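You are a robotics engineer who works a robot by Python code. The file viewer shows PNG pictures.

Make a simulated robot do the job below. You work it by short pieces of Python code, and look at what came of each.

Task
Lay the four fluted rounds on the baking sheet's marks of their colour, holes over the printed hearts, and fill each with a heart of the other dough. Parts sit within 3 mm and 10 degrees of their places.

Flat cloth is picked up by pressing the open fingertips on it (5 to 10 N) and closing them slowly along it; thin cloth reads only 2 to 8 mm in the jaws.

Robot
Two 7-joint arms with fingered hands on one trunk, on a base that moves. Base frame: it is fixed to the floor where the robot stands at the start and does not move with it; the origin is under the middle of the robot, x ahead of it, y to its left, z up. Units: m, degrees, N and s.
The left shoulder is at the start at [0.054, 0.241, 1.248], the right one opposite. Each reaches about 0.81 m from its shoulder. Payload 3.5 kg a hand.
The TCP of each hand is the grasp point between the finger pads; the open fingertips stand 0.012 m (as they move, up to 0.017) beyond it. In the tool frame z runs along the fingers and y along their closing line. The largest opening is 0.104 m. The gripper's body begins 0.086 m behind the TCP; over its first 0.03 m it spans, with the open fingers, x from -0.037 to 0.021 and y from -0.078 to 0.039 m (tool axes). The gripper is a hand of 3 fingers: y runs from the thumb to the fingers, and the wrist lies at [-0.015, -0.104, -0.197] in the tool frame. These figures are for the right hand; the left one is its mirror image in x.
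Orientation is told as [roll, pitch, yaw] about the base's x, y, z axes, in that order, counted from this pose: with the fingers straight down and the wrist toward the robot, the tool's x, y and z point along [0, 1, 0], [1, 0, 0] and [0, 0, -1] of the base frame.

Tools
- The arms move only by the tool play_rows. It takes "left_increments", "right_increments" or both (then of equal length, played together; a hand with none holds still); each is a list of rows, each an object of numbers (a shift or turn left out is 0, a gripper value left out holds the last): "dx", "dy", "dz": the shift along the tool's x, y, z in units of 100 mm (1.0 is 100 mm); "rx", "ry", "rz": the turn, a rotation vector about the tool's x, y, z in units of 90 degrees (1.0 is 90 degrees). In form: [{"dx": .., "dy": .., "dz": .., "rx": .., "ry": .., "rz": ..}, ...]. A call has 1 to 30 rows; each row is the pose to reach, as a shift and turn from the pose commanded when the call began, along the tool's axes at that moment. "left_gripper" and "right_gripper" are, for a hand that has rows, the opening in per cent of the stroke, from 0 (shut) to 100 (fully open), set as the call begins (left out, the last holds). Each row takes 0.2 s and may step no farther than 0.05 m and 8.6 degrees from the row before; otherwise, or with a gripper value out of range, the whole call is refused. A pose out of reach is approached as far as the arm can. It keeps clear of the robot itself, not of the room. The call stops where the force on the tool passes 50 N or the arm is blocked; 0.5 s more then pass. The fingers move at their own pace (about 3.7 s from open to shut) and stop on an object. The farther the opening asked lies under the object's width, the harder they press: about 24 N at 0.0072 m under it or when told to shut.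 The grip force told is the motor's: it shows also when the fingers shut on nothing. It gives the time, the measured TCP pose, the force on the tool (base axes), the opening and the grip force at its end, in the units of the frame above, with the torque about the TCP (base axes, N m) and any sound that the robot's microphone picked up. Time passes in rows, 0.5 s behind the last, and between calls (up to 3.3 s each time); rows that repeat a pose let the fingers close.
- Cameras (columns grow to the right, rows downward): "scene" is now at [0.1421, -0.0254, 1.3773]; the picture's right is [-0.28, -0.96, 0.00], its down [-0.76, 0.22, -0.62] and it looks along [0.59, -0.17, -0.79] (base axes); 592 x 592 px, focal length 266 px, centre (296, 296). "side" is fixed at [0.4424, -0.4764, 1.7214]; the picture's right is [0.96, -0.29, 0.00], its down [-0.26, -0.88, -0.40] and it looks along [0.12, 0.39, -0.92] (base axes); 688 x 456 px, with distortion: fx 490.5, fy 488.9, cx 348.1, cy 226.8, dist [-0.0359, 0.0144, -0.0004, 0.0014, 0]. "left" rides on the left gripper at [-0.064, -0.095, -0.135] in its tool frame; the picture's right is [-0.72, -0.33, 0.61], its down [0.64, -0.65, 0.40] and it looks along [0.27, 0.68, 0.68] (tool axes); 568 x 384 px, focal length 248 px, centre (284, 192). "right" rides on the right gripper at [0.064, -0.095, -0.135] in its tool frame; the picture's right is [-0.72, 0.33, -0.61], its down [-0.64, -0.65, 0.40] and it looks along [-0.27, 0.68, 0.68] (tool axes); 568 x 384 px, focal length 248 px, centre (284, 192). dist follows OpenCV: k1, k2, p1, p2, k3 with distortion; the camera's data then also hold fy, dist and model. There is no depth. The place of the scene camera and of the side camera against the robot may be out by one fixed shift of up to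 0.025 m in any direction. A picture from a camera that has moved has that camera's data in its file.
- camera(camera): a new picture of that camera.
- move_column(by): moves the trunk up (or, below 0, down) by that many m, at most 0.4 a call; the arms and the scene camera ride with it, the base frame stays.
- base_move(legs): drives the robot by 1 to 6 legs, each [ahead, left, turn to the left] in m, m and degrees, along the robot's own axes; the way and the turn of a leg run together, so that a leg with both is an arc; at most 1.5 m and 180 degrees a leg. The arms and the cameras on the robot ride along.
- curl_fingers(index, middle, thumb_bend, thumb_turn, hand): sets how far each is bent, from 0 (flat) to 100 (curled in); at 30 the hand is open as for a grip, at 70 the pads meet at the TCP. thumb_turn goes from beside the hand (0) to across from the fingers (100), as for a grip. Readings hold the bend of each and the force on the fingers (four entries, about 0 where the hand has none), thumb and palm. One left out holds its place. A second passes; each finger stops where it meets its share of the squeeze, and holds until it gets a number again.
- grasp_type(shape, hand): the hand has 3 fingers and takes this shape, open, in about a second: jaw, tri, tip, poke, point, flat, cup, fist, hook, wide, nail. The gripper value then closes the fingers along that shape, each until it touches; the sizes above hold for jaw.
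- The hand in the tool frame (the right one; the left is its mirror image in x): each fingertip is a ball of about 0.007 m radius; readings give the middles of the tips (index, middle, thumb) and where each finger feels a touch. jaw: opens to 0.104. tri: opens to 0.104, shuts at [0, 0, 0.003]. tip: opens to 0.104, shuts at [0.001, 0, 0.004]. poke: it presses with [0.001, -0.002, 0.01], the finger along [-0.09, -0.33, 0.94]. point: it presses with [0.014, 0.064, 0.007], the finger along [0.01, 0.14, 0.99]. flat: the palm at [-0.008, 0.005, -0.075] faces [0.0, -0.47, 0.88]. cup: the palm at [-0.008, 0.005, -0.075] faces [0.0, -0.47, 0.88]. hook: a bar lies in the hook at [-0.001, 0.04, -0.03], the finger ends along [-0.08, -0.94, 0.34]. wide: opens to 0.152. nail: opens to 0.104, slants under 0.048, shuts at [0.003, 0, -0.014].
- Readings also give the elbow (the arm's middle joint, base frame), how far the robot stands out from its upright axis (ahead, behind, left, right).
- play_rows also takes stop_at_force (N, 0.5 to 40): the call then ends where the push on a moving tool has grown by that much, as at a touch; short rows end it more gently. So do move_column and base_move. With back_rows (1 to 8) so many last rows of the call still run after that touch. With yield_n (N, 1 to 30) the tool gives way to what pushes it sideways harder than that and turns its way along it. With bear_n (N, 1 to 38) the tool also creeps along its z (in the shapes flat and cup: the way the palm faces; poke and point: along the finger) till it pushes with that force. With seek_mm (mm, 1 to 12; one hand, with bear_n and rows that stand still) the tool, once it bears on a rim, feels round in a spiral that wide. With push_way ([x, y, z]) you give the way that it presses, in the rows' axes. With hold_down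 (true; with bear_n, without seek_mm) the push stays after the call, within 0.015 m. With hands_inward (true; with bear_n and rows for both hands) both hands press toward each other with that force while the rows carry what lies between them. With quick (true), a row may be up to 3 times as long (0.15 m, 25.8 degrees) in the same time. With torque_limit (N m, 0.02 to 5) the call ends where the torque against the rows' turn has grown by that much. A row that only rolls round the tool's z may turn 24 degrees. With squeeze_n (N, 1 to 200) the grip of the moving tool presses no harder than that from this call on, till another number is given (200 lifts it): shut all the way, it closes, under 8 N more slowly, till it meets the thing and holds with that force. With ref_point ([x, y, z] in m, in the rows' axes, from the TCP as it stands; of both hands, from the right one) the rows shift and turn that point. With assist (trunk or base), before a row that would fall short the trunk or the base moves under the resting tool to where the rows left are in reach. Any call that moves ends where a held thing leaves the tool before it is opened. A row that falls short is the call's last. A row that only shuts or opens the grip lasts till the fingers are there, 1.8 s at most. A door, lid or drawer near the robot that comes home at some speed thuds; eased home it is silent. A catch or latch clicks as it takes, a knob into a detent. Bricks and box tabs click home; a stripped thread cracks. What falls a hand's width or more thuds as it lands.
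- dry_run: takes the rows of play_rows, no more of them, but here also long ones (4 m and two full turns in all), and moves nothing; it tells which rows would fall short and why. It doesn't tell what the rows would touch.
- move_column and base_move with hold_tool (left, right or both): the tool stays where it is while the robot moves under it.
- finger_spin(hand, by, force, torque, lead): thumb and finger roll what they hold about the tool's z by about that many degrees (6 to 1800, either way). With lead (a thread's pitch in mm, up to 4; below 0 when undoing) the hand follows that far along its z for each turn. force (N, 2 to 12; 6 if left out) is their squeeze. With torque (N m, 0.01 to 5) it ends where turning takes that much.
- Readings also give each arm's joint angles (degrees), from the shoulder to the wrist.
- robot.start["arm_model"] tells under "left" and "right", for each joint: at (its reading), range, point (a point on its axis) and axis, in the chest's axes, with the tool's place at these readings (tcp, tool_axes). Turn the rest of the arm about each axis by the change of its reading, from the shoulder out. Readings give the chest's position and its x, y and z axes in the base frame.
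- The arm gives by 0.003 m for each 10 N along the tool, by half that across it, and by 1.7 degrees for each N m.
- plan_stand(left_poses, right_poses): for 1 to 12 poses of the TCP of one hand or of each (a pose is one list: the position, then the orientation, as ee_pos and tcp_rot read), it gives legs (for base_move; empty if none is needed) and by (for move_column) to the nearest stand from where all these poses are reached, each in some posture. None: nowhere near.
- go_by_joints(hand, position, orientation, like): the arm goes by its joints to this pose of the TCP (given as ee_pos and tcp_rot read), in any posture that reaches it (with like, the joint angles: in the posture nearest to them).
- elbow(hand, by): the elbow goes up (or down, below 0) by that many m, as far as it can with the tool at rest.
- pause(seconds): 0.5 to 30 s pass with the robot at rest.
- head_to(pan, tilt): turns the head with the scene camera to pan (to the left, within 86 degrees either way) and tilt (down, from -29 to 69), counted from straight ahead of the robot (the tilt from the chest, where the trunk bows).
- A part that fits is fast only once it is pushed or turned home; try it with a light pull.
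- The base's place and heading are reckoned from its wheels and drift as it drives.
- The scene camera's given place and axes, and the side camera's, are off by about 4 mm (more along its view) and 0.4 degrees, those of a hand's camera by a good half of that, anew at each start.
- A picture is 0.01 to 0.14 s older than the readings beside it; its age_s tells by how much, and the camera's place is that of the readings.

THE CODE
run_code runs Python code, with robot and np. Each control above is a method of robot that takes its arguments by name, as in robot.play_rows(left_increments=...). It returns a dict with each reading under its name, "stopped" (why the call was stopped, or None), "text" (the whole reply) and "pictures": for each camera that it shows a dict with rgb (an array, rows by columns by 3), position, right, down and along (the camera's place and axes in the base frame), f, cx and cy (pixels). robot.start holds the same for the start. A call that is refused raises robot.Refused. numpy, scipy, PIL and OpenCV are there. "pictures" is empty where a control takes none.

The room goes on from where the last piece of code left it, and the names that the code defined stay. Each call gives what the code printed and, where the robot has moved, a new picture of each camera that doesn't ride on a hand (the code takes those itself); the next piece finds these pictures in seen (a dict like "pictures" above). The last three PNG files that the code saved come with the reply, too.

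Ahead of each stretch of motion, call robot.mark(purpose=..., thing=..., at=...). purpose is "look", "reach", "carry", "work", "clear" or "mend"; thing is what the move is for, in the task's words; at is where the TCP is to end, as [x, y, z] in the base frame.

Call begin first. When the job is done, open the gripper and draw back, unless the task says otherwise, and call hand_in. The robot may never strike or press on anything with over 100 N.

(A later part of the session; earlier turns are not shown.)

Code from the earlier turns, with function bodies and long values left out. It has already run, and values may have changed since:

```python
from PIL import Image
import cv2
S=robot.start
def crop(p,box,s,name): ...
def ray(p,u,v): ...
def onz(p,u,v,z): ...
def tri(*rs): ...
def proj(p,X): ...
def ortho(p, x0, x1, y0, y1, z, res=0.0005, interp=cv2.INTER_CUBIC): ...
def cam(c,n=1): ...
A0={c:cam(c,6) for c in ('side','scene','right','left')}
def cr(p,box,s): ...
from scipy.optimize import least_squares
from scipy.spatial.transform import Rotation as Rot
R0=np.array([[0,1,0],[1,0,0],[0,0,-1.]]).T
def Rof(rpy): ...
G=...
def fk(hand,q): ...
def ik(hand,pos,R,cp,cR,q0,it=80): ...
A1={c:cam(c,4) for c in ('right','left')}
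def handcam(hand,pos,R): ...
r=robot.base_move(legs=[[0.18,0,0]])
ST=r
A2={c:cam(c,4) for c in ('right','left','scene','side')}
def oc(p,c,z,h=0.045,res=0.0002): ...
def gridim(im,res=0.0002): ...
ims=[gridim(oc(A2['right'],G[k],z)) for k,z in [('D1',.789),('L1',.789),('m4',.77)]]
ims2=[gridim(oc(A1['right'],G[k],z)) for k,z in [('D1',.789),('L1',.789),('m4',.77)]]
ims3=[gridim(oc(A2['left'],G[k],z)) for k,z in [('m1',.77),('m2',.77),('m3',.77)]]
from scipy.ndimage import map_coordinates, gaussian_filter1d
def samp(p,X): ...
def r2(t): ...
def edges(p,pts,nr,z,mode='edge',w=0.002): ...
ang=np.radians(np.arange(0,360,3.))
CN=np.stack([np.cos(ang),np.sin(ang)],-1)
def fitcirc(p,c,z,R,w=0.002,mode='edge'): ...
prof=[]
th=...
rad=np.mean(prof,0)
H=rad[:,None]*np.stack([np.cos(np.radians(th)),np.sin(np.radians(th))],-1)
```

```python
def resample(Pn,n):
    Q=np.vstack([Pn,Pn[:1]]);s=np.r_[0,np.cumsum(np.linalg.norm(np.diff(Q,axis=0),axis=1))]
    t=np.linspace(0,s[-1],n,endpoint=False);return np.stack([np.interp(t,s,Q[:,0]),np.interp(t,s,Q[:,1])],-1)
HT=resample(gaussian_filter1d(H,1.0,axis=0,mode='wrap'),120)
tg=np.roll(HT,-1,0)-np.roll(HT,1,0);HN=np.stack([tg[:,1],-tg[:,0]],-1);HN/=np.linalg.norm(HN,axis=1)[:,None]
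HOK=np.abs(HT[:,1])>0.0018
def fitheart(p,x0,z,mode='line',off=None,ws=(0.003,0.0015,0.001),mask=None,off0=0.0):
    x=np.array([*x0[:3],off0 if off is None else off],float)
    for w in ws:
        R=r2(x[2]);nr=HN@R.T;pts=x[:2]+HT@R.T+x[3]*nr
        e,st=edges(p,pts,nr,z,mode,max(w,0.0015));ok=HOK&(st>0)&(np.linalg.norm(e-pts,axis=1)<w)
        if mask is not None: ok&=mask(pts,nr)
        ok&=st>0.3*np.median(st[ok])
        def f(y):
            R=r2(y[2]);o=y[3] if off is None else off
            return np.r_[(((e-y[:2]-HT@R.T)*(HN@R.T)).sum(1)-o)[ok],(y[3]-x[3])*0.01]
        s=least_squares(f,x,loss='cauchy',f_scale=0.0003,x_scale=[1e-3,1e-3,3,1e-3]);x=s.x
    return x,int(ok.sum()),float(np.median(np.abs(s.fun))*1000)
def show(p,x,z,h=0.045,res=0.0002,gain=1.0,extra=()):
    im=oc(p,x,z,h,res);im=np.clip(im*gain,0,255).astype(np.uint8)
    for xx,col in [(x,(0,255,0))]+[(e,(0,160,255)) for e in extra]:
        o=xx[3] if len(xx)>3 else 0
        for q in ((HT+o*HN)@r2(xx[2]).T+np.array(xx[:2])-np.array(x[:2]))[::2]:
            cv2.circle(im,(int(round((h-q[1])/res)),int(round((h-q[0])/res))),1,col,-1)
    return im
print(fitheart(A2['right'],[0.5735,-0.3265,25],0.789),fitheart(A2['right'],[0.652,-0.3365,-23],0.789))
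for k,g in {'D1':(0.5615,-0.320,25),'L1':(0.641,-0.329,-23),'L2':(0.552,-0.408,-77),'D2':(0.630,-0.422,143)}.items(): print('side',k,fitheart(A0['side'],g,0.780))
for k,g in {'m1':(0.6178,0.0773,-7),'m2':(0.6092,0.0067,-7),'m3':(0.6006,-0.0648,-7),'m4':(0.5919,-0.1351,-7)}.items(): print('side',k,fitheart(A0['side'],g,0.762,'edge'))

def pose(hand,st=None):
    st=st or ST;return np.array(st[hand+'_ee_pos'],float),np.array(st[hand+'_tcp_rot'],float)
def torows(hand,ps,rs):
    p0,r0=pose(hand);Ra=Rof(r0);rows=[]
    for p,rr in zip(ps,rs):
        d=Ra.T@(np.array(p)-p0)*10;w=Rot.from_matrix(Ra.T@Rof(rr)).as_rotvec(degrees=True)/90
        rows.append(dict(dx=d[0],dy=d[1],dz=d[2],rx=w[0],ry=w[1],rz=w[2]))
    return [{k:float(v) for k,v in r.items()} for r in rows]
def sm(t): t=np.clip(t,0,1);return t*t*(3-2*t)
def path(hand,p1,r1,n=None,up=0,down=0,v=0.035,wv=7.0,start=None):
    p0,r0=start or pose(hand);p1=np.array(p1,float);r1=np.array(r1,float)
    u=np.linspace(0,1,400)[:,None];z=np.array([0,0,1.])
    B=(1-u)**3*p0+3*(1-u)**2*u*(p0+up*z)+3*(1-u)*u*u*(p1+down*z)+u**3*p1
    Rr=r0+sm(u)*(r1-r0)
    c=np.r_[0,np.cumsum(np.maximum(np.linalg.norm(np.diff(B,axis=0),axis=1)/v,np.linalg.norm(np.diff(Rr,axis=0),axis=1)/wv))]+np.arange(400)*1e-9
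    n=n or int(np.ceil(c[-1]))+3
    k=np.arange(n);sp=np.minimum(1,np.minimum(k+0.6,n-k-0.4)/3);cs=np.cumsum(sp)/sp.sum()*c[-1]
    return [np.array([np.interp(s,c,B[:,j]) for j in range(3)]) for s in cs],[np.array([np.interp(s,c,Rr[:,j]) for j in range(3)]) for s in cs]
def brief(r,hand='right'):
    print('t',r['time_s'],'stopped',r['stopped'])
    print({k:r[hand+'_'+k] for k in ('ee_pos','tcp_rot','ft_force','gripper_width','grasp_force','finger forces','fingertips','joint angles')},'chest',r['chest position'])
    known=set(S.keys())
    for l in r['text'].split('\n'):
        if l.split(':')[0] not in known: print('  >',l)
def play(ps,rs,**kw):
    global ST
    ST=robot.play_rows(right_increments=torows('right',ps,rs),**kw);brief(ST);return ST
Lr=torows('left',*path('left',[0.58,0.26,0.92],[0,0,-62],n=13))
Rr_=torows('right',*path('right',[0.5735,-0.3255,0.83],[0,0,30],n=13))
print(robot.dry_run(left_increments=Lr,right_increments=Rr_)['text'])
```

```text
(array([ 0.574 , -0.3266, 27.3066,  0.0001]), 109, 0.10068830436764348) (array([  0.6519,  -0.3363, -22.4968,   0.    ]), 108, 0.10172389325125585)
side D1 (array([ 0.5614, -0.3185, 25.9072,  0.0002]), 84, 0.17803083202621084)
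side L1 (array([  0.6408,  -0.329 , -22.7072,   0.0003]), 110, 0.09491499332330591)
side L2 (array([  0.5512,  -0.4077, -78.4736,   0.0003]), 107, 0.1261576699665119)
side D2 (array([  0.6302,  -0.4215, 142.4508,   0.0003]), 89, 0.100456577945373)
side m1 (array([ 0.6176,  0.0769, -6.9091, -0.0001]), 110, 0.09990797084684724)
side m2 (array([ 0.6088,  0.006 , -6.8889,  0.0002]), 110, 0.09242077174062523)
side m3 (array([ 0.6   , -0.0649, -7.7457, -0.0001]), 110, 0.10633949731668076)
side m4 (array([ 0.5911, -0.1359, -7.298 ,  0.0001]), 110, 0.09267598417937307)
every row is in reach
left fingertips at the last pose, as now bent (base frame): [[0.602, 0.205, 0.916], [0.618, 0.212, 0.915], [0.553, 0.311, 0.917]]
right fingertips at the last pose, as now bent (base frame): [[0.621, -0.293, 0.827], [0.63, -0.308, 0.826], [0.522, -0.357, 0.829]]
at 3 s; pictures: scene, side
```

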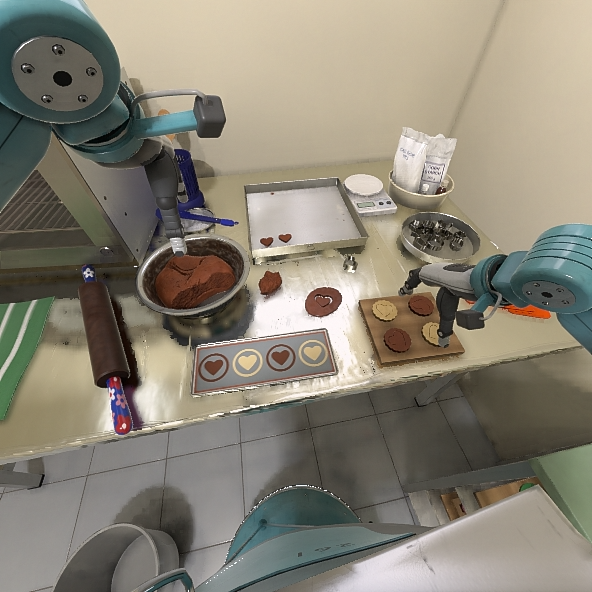

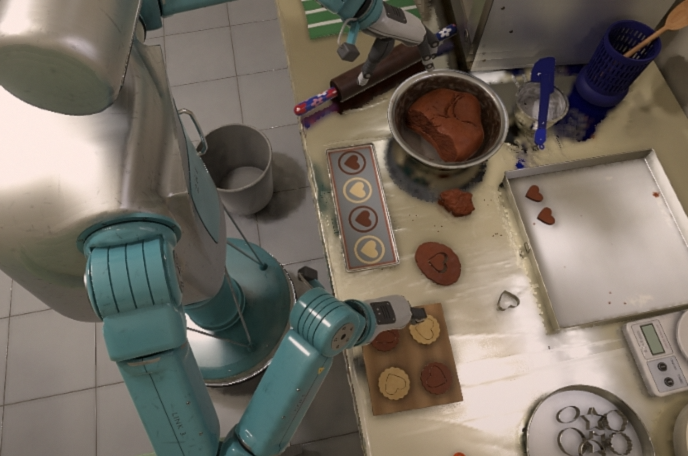

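```python
robot.mark(purpose='reach',thing='dark fluted round',at=[0.5735,-0.3255,0.825])
play(*path('right',[0.5735,-0.3255,0.825],[0,0,38],n=13),left_increments=Lr,right_gripper=69)
brief(ST,'left')
LOG=[]
def snap(tag,n=3,cams=('right',)):
    d={c:cam(c,n) for c in cams};d['st']=ST;d['tag']=tag;LOG.append(d);return d
B=snap('hoverD1',cams=('right','left'))
crop(B['right'],(120,130,360,370),4,'a.png');crop(B['left'],(0,0,568,384),2,'b.png')
for z in (0.786,0.789,0.792): print(z,fitheart(B['right'],[0.574,-0.3266,27],z),fitheart(A2['right'],[0.574,-0.3266,27],z),fitheart(B['right'],[0.652,-0.3363,-22.5],z),fitheart(A2['right'],[0.652,-0.3363,-22.5],z),sep='\n  ')
```

```text
t 6.3 stopped None
{'ee_pos': [0.5741, -0.3278, 0.8255], 'tcp_rot': [0.1, 0.2, 38.0], 'ft_force': [0.6, 0.2, 0.6], 'gripper_width': 0.0703, 'grasp_force': 0.1, 'finger forces': [0.0, 0.0, 0.0, 0.0, 0.0, 0.0], 'fingertips': [[0.0054, 0.043, 0.0041], [-0.0106, 0.0439, 0.004], [-0.0002, -0.044, 0.0021]], 'joint angles': [-8.0, 56.9, 7.0, 123.2, 66.5, -61.5, -15.9]} chest [0.2384, 0.0002, 1.1707]
  > left joints allow a turn about the tool's z of: [180.0, -50.0]
  > right joints allow a turn about the tool's z of: [120.0, -190.0]
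t 6.3 stopped None
{'ee_pos': [0.5796, 0.2596, 0.9195], 'tcp_rot': [-0.3, -0.2, -61.9], 'ft_force': [0.5, -0.2, 0.0], 'gripper_width': 0.1039, 'grasp_force': 0.1, 'finger forces': [0.1, 0.0, 0.0, 0.0, 0.0, 0.1], 'fingertips': [[-0.0058, 0.0579, 0.0035], [0.0113, 0.0588, 0.0047], [-0.0003, -0.0589, 0.0023]], 'joint angles': [56.2, 79.7, -54.2, 126.0, 93.9, -53.7, -22.2]} chest [0.2384, 0.0002, 1.1707]
  > left joints allow a turn about the tool's z of: [180.0, -50.0]
  > right joints allow a turn about the tool's z of: [120.0, -190.0]
0.786
  (array([ 0.575 , -0.3261, 27.4918,  0.0001]), 110, 0.0971731174306553)
  (array([ 0.5752, -0.3274, 27.3358,  0.0002]), 109, 0.09395673613571429)
  (array([  0.6526,  -0.3351, -21.5441,  -0.0005]), 53, 0.07002829586988361)
  (array([  0.654 ,  -0.3372, -22.4914,   0.0002]), 108, 0.10751811917399888)
0.789
  (array([ 0.573 , -0.3263, 27.5283, -0.0001]), 110, 0.10219222770002637)
  (array([ 0.574 , -0.3266, 27.3283,  0.0001]), 109, 0.10054485146377283)
  (array([  0.6498,  -0.3354, -22.4282,  -0.0004]), 50, 0.06042468934279796)
  (array([  0.6519,  -0.3363, -22.5   ,   0.    ]), 108, 0.102502926511993)
0.792
  (array([ 0.571 , -0.3264, 27.5181, -0.0004]), 110, 0.1384894307304327)
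  (array([ 0.5727, -0.3258, 27.2523, -0.0001]), 109, 0.10184221209136593)
  (array([  0.6519,  -0.3343, -28.7719,  -0.    ]), 59, 0.2480445922193717)
  (array([  0.6498,  -0.3354, -22.4641,  -0.0002]), 108, 0.11532236469301269)
at 6 s; pictures: scene, side, a.png, b.png
```

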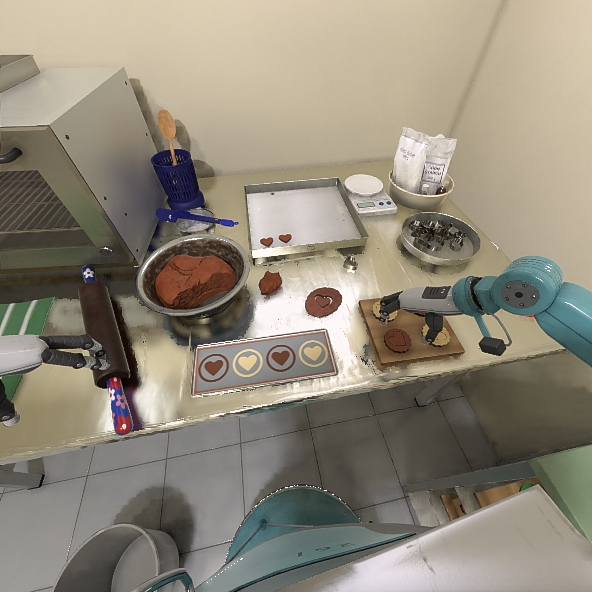

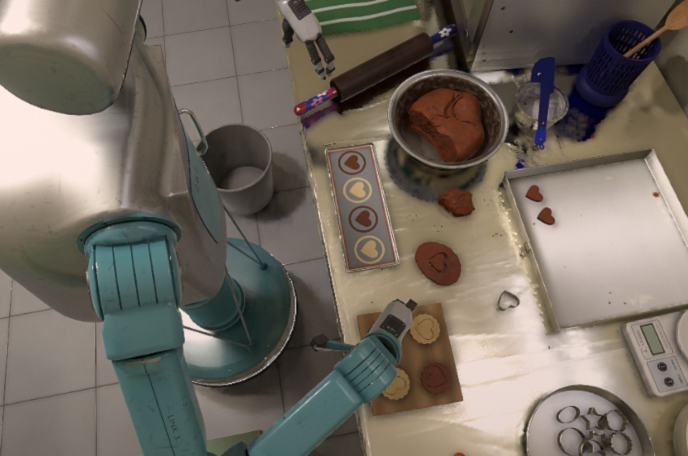

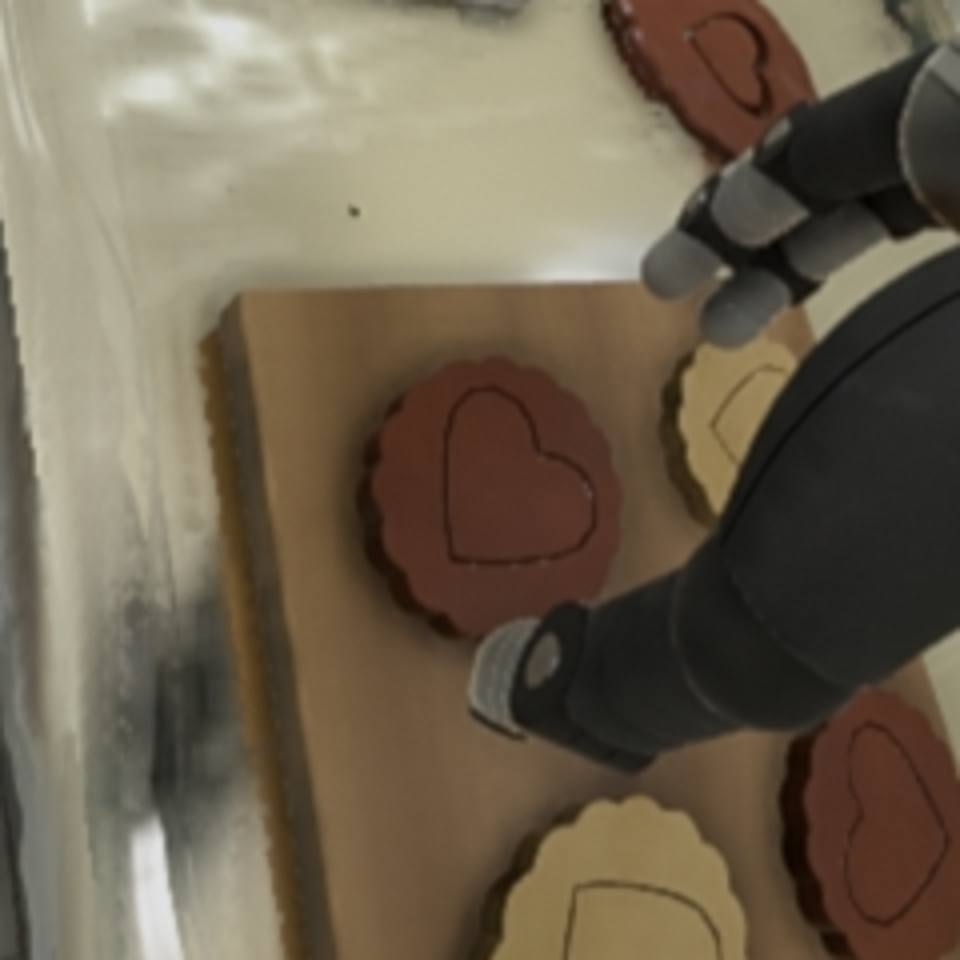

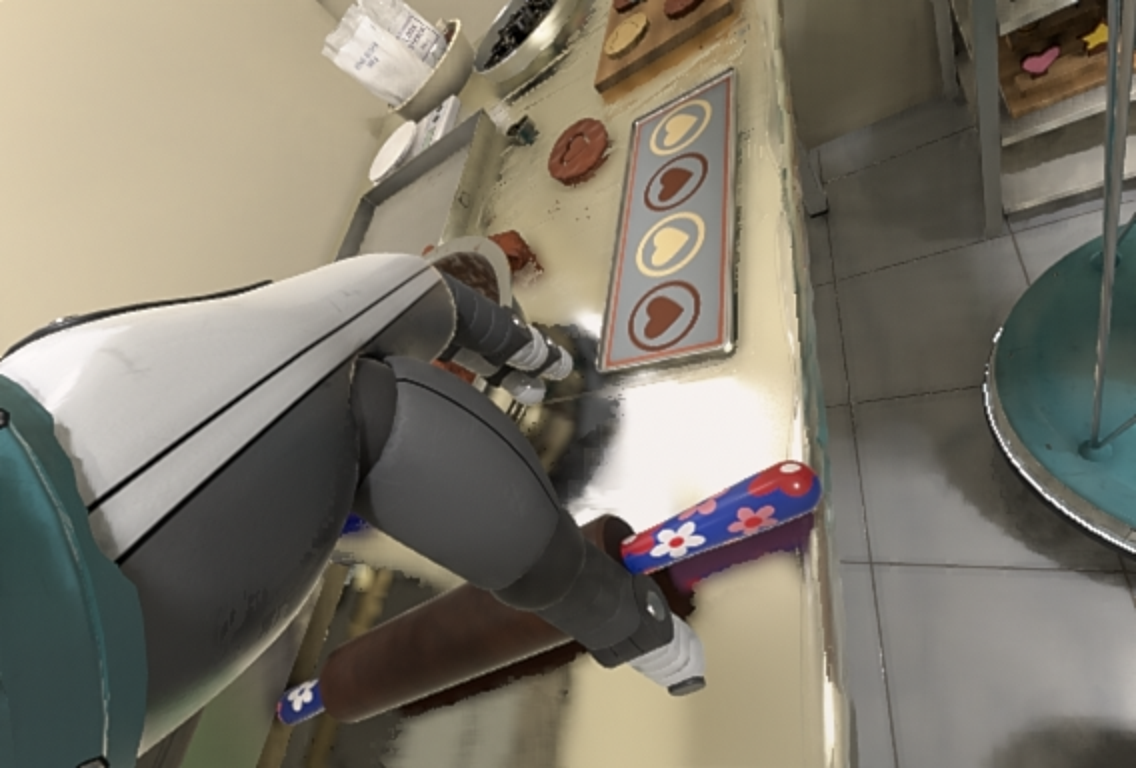

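```python
CO=np.array([0.064,-0.095,-0.135])
def camR(p): return np.stack([p['right'],p['down'],p['along']],1)
st2={'right_ee_pos':[0.555,-0.3231,0.9052],'right_tcp_rot':[0,3.5,0.1]};st1={'right_ee_pos':[0.3742,-0.3253,0.9072],'right_tcp_rot':[0,3.4,0]}
data=[(A0['right'],S),(A1['right'],st1),(A2['right'],st2),(B['right'],ST)]
Ms=[Rof(s['right_tcp_rot']).T@camR(p) for p,s in data];MC=Rot.from_matrix(Ms).mean().as_matrix();print(MC)
def camtcp(p):
    R=Rot.from_matrix(camR(p)).as_matrix()@MC.T
    return p['position']-R@CO,Rot.from_matrix(R@R0.T).as_euler('xyz',degrees=True)
for p,s in data: print(camtcp(p),pose('right',s),(camtcp(p)[0]-pose('right',s)[0])*1000)
for i in range(3):
    r=robot.camera(camera='right');print(r['pictures']['right']['position'],[k for k in r if k!='pictures'])
print(S['pictures']['right']['position'],A0['right']['position'])
print(seen['scene']['position'],A2['scene']['position'])
```

```text
[[-0.7191 -0.6407 -0.2691]
 [ 0.3261 -0.6531  0.6834]
 [-0.6136  0.4037  0.6786]]
(array([ 0.3683, -0.3231,  1.0041]), array([ 0.0346,  0.104 , -0.0433])) (array([ 0.3679, -0.325 ,  1.0045]), array([0. , 0.1, 0.1])) [ 0.4063  1.91   -0.4109]
(array([ 0.3748, -0.3237,  0.9075]), array([-0.067 ,  3.4963,  0.0547])) (array([ 0.3742, -0.3253,  0.9072]), array([0. , 3.4, 0. ])) [0.5561 1.6249 0.3326]
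(array([ 0.5565, -0.324 ,  0.9069]), array([-0.0322,  3.5262,  0.1233])) (array([ 0.555 , -0.3231,  0.9052]), array([0. , 3.5, 0.1])) [ 1.4569 -0.8894  1.7485]
(array([ 0.5743, -0.3265,  0.8261]), array([ 0.1691,  0.0734, 38.0651])) (array([ 0.5741, -0.3278,  0.8255]), array([ 0.1,  0.2, 38. ])) [0.1718 1.2921 0.59  ]
[ 0.4604 -0.3349  0.9614] ['stopped', 'text', 'taken']
[ 0.4604 -0.3349  0.9614] ['stopped', 'text', 'taken']
[ 0.4604 -0.3349  0.9614] ['stopped', 'text', 'taken']
[ 0.2736 -0.2591  1.1393] [ 0.2736 -0.2591  1.1393]
[ 0.3523 -0.0253  1.2965] [ 0.3524 -0.0253  1.2959]
at 6 s; pictures: none, as the robot has not moved
```

```python
def tipsim(p,st,box=(150,150,330,330),s=6):
    t,rr=camtcp(p.get('raw',p));R=Rof(rr)
    im=cr(p,box,s).copy();im=np.clip((im/255.)**0.7*280,0,255).astype(np.uint8)
    for f in st['right_fingertips']:
        X=t+R@np.array(f);uv=proj(p,X)[0];d=(X-p['position'])@p['along']
        cv2.circle(im,(int((uv[0]-box[0])*s),int((uv[1]-box[1])*s)),int(0.007/d*p['f']*s),(0,255,0),1)
    return im
Image.fromarray(tipsim(B['right'],ST)).save('a.png')
x,_,_=fitheart(B['right'],[0.574,-0.3266,27],0.787)
Image.fromarray(show(B['right'],x,0.787,h=0.05,res=0.0001,gain=1.8)).save('b.png')
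print(x,fitcirc(B['right'],x[:2],0.787,0.0285,mode=(-1,2,0)))
for k,g in {'L2':(0.563,-0.415,-78),'D2':(0.642,-0.429,142.5)}.items(): print(k,fitheart(B['right'],g,0.787))
```

```text
[ 0.5743 -0.3262 27.4904  0.0001] [ 0.5726 -0.3267  0.0293]
L2 (array([  0.5644,  -0.4137, -78.6509,  -0.    ]), 59, 0.05132833577976551)
D2 (array([  0.6424,  -0.4272, 141.8575,   0.    ]), 107, 0.1017791952477611)
at 6 s; pictures: a.png, b.png
```

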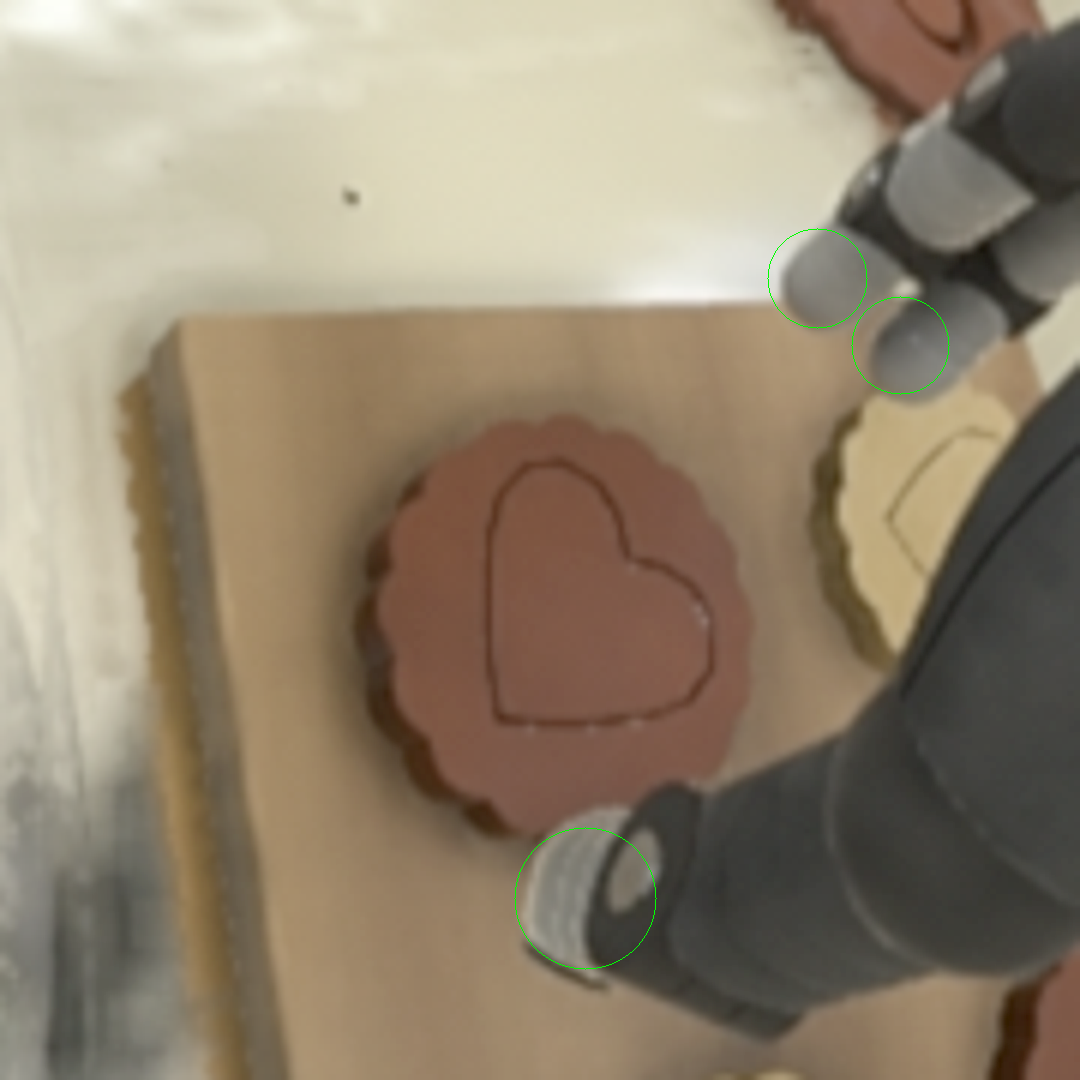

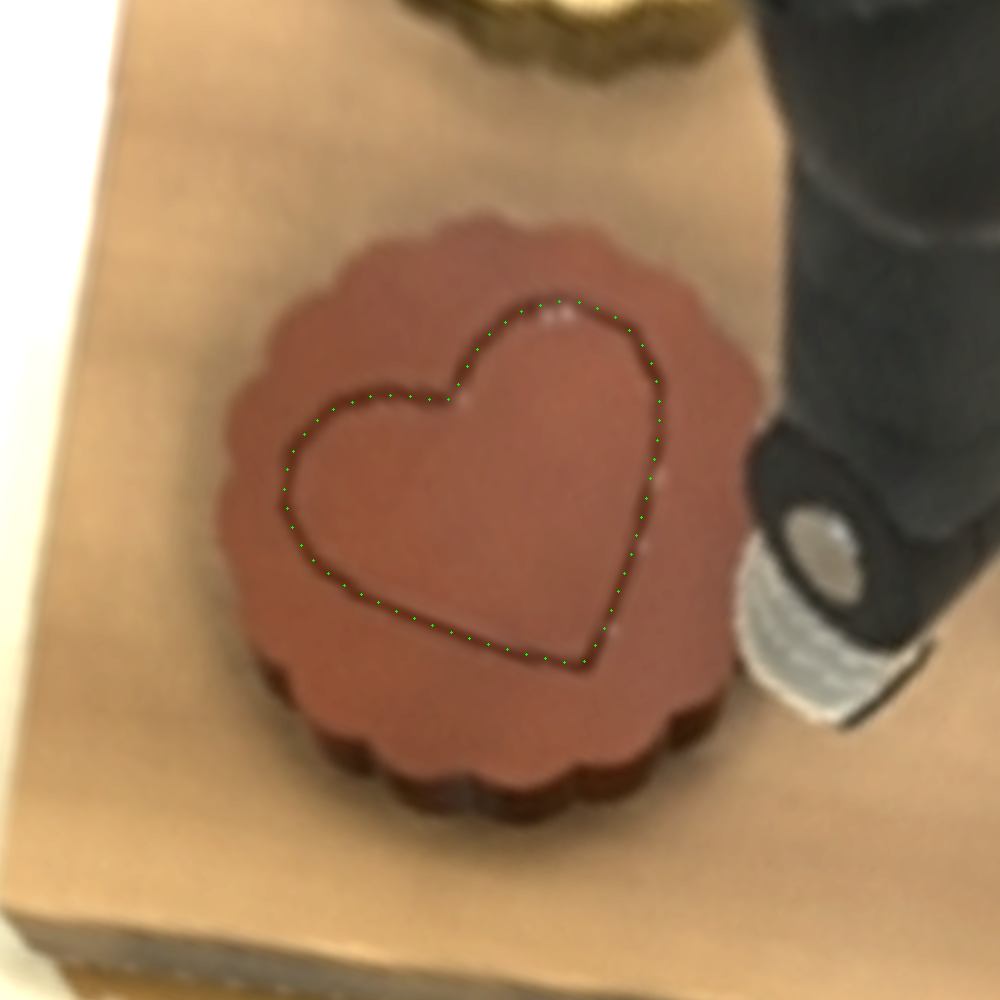

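```python
_pose=pose
def pose(hand,st=None):
    if hand=='right' and st is None: return camtcp(robot.camera(camera='right')['pictures']['right'])
    return _pose(hand,st)
def play(ps,rs,**kw):
    global ST
    ST=robot.play_rows(right_increments=torows('right',ps,rs),**kw);brief(ST);print('camTCP',*pose('right'));return ST
def downrows(xy,rpy,zslow,zend,fast=0.005,slow=0.001):
    p0,r0=pose('right');n=max(2,int(np.ceil((p0[2]-zslow)/fast)))
    ps=[];rs=[]
    for i in range(1,n+1):
        t=i/n;a=sm(t/0.7)
        ps.append(np.r_[p0[:2]+a*(np.array(xy)-p0[:2]),p0[2]+t*(zslow-p0[2])]);rs.append(r0+a*(np.array(rpy)-r0))
    for z in np.arange(zslow-slow,zend-1e-6,-slow): ps.append(np.r_[xy,z]);rs.append(np.array(rpy,float))
    return ps,rs
robot.mark(purpose='reach',thing='dark fluted round',at=[0.5727,-0.3242,0.790])
play(*downrows([0.5727,-0.3242],[0,-1.2,38],0.795,0.785),stop_at_force=2.5)
B=snap('touchD1');Image.fromarray(tipsim(B['right'],ST)).save('a.png')
print(fitheart(B['right'],[0.574,-0.3266,27],0.787))
```

```text
t 10.1 stopped stopped in row 16 (right hand): the force on the tool changed by as much as was asked; the commanded pose now lies on the row's line, as far along as the tool got
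{'ee_pos': [0.5727, -0.3241, 0.789], 'tcp_rot': [-0.1, -1.2, 38.1], 'ft_force': [-0.6, -0.5, 0.2], 'gripper_width': 0.0703, 'grasp_force': 0.1, 'finger forces': [0.1, 0.0, 0.1, 0.0, 0.5, 0.0], 'fingertips': [[0.0054, 0.043, 0.0041], [-0.0106, 0.0439, 0.004], [-0.0002, -0.044, 0.0021]], 'joint angles': [-9.4, 53.3, 3.6, 119.4, 63.7, -56.2, -20.5]} chest [0.2385, 0.0002, 1.1707]
  > right_touch: [-, -, [0.0039, -0.049, 0.0111]]
  > right joints allow a turn about the tool's z of: [130.0, -190.0]
  > stopped in row 16 (right hand): the force on the tool changed by as much as was asked; the commanded pose now lies on the row's line, as far along as the tool got
camTCP [ 0.5731 -0.3237  0.7889] [-0.0936 -1.1915 38.0561]
(array([ 0.5739, -0.3259, 26.7578,  0.    ]), 107, 0.10054781756970942)
at 10 s; pictures: scene, side, a.png
```

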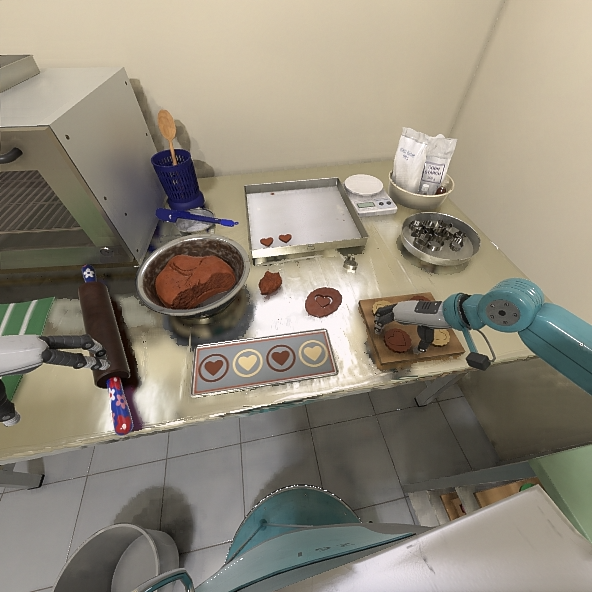

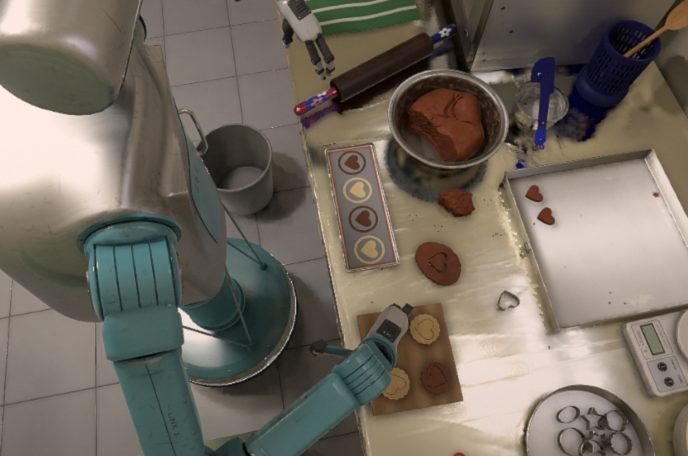

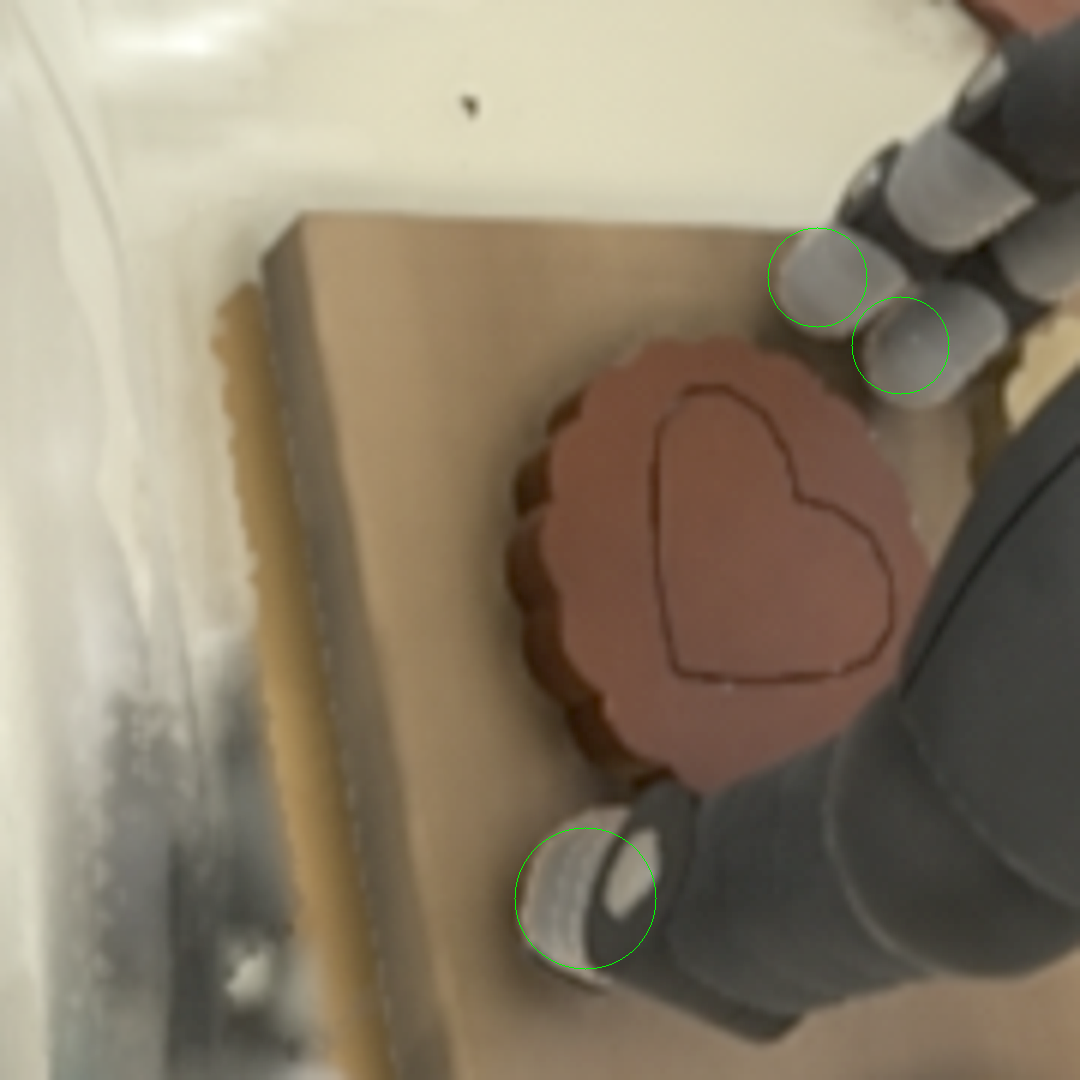

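```python
def still(n,**kw):
    global ST
    ST=robot.play_rows(right_increments=[{'dx':0.0}]*n,**kw);brief(ST);print('camTCP',*pose('right'));return ST
still(1,right_gripper=40,squeeze_n=4)
B=snap('gripD1');Image.fromarray(tipsim(B['right'],ST)).save('a.png')
print(fitheart(B['right'],[0.574,-0.3266,27],0.787))
```

```text
t 11.1 stopped None
{'ee_pos': [0.5718, -0.3245, 0.7878], 'tcp_rot': [0.0, -1.2, 38.1], 'ft_force': [-0.9, -0.7, 1.0], 'gripper_width': 0.0529, 'grasp_force': 4.1, 'finger forces': [2.1, 0.6, 0.0, 0.0, 4.5, 0.2], 'fingertips': [[0.0062, 0.0337, 0.0044], [-0.011, 0.034, 0.0047], [0.0, -0.0335, 0.0033]], 'joint angles': [-9.7, 53.4, 3.8, 119.7, 63.7, -56.2, -20.3]} chest [0.2384, 0.0002, 1.1707]
  > left_mean force: [-0.13, 0.1, 0.03]
  > right_mean force: [-0.25, -0.04, 1.24]
  > right_touch: [[0.0045, 0.0289, 0.0041], [-0.0092, 0.028, 0.0037], [0.0017, -0.0319, 0.0067]]
  > right joints allow a turn about the tool's z of: [130.0, -190.0]
camTCP [ 0.5717 -0.3247  0.7888] [ 0.0064 -1.1962 38.1019]
(array([ 0.5734, -0.3272, 26.7801, -0.    ]), 109, 0.15025156842848003)
at 11 s; pictures: scene, side, a.png
```

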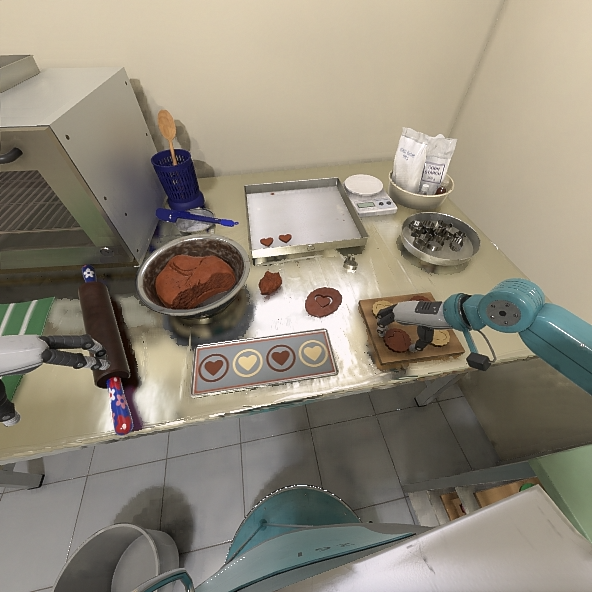

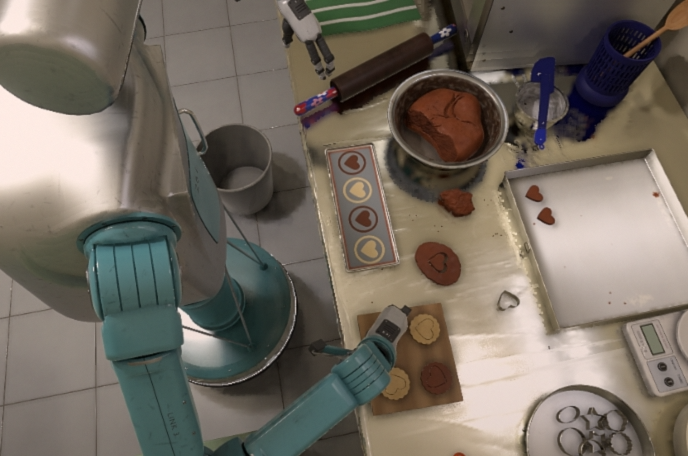

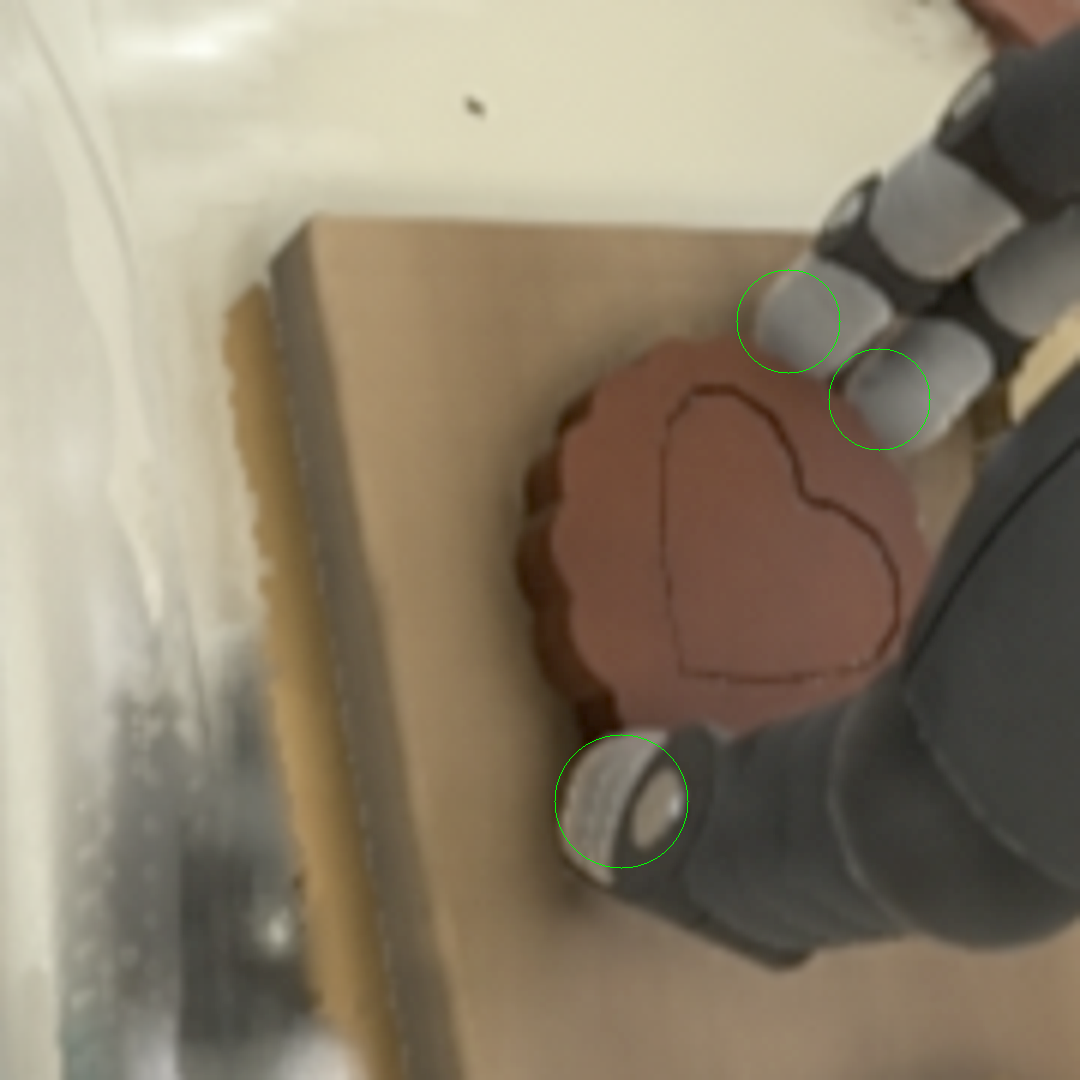

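```python
def liftrows(hs=(0.002,0.005,0.009,0.015,0.024,0.034)):
    p0,r0=pose('right');return [p0+[0,0,h] for h in hs],[r0]*len(hs)
robot.mark(purpose='carry',thing='dark fluted round',at=[0.629,0.069,0.779])
play(*liftrows())
B=snap('liftD1');Image.fromarray(tipsim(B['right'],ST)).save('a.png')
```

```text
t 12.7 stopped None
{'ee_pos': [0.5719, -0.3246, 0.8213], 'tcp_rot': [-0.1, -1.2, 38.1], 'ft_force': [0.2, -0.3, 0.0], 'gripper_width': 0.053, 'grasp_force': 4.0, 'finger forces': [2.6, 0.9, 0.0, 0.0, 3.7, 0.0], 'fingertips': [[0.0062, 0.0337, 0.0044], [-0.011, 0.034, 0.0047], [0.0, -0.0335, 0.0033]], 'joint angles': [-10.1, 56.3, 7.8, 123.7, 66.2, -59.3, -16.8]} chest [0.2385, 0.0002, 1.1707]
  > right_touch: [[0.0042, 0.0297, 0.0045], [-0.0095, 0.0283, 0.0038], [-0.0004, -0.0279, 0.0028]]
  > right joints allow a turn about the tool's z of: [120.0, -190.0]
camTCP [ 0.5715 -0.3242  0.8218] [-0.0837 -1.2424 38.0646]
at 13 s; pictures: scene, side, a.png
```

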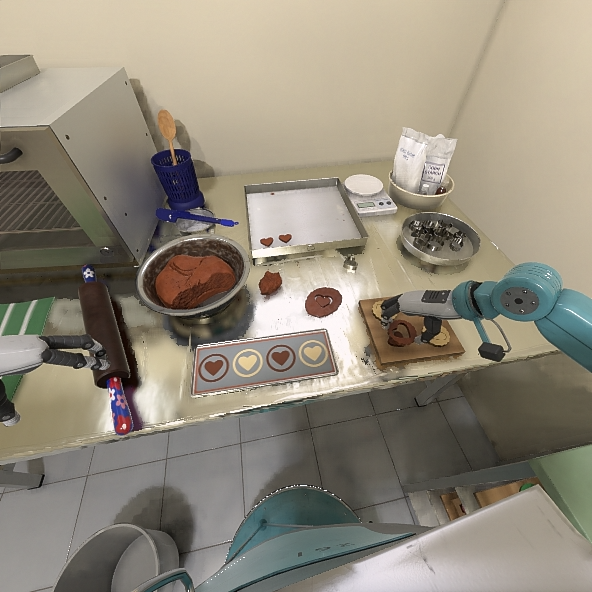

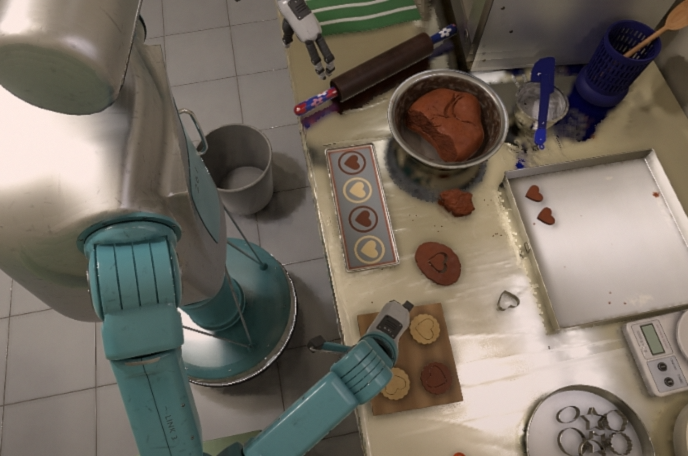

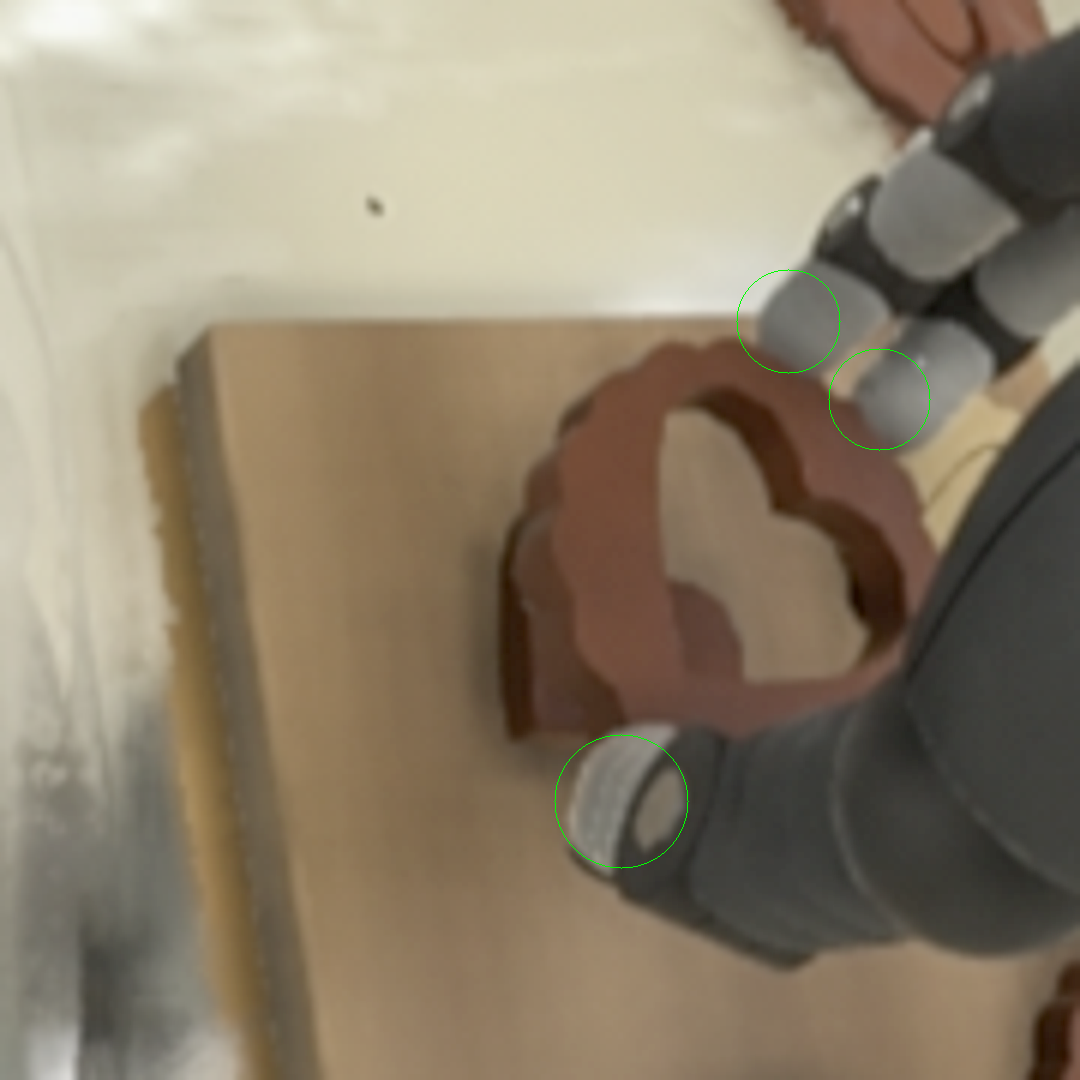

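```python
def check(ps,rs):
    t=robot.dry_run(right_increments=torows('right',ps,rs))['text'];ok=t.startswith('every row is in reach')
    if not ok: print(t)
    return ok
ps,rs=path('right',[0.630,0.071,0.797],[0,-1.2,4.3],up=0.025,down=0.05)
print(len(ps))
if check(ps,rs):
    play(ps,rs)
    B=snap('hoverm1',cams=('right','left'));Image.fromarray(tipsim(B['right'],ST)).save('a.png');crop(B['left'],(250,20,430,200),5,'b.png');crop(B['right'],(0,0,568,384),2,'c.png')
```

```text
15
t 16.1 stopped None
{'ee_pos': [0.6309, 0.0709, 0.7967], 'tcp_rot': [0.0, -1.4, 4.3], 'ft_force': [-0.2, -0.3, -0.6], 'gripper_width': 0.053, 'grasp_force': 3.1, 'finger forces': [2.8, 1.0, 0.1, 0.0, 3.6, 0.0], 'fingertips': [[0.0062, 0.0337, 0.0044], [-0.011, 0.034, 0.0047], [0.0, -0.0335, 0.0033]], 'joint angles': [39.7, -2.4, -63.2, 96.4, -6.7, -92.7, 58.9]} chest [0.2376, -0.001, 1.1707]
  > right_touch: [[0.004, 0.0294, 0.0033], [-0.0085, 0.0278, 0.003], [0.0004, -0.0281, 0.003]]
  > right joints allow a turn about the tool's z of: [30.0, -150.0]
camTCP [0.6331 0.0718 0.7977] [-0.0207 -1.3805  4.3483]
at 16 s; pictures: scene, side, a.png, b.png, c.png
```

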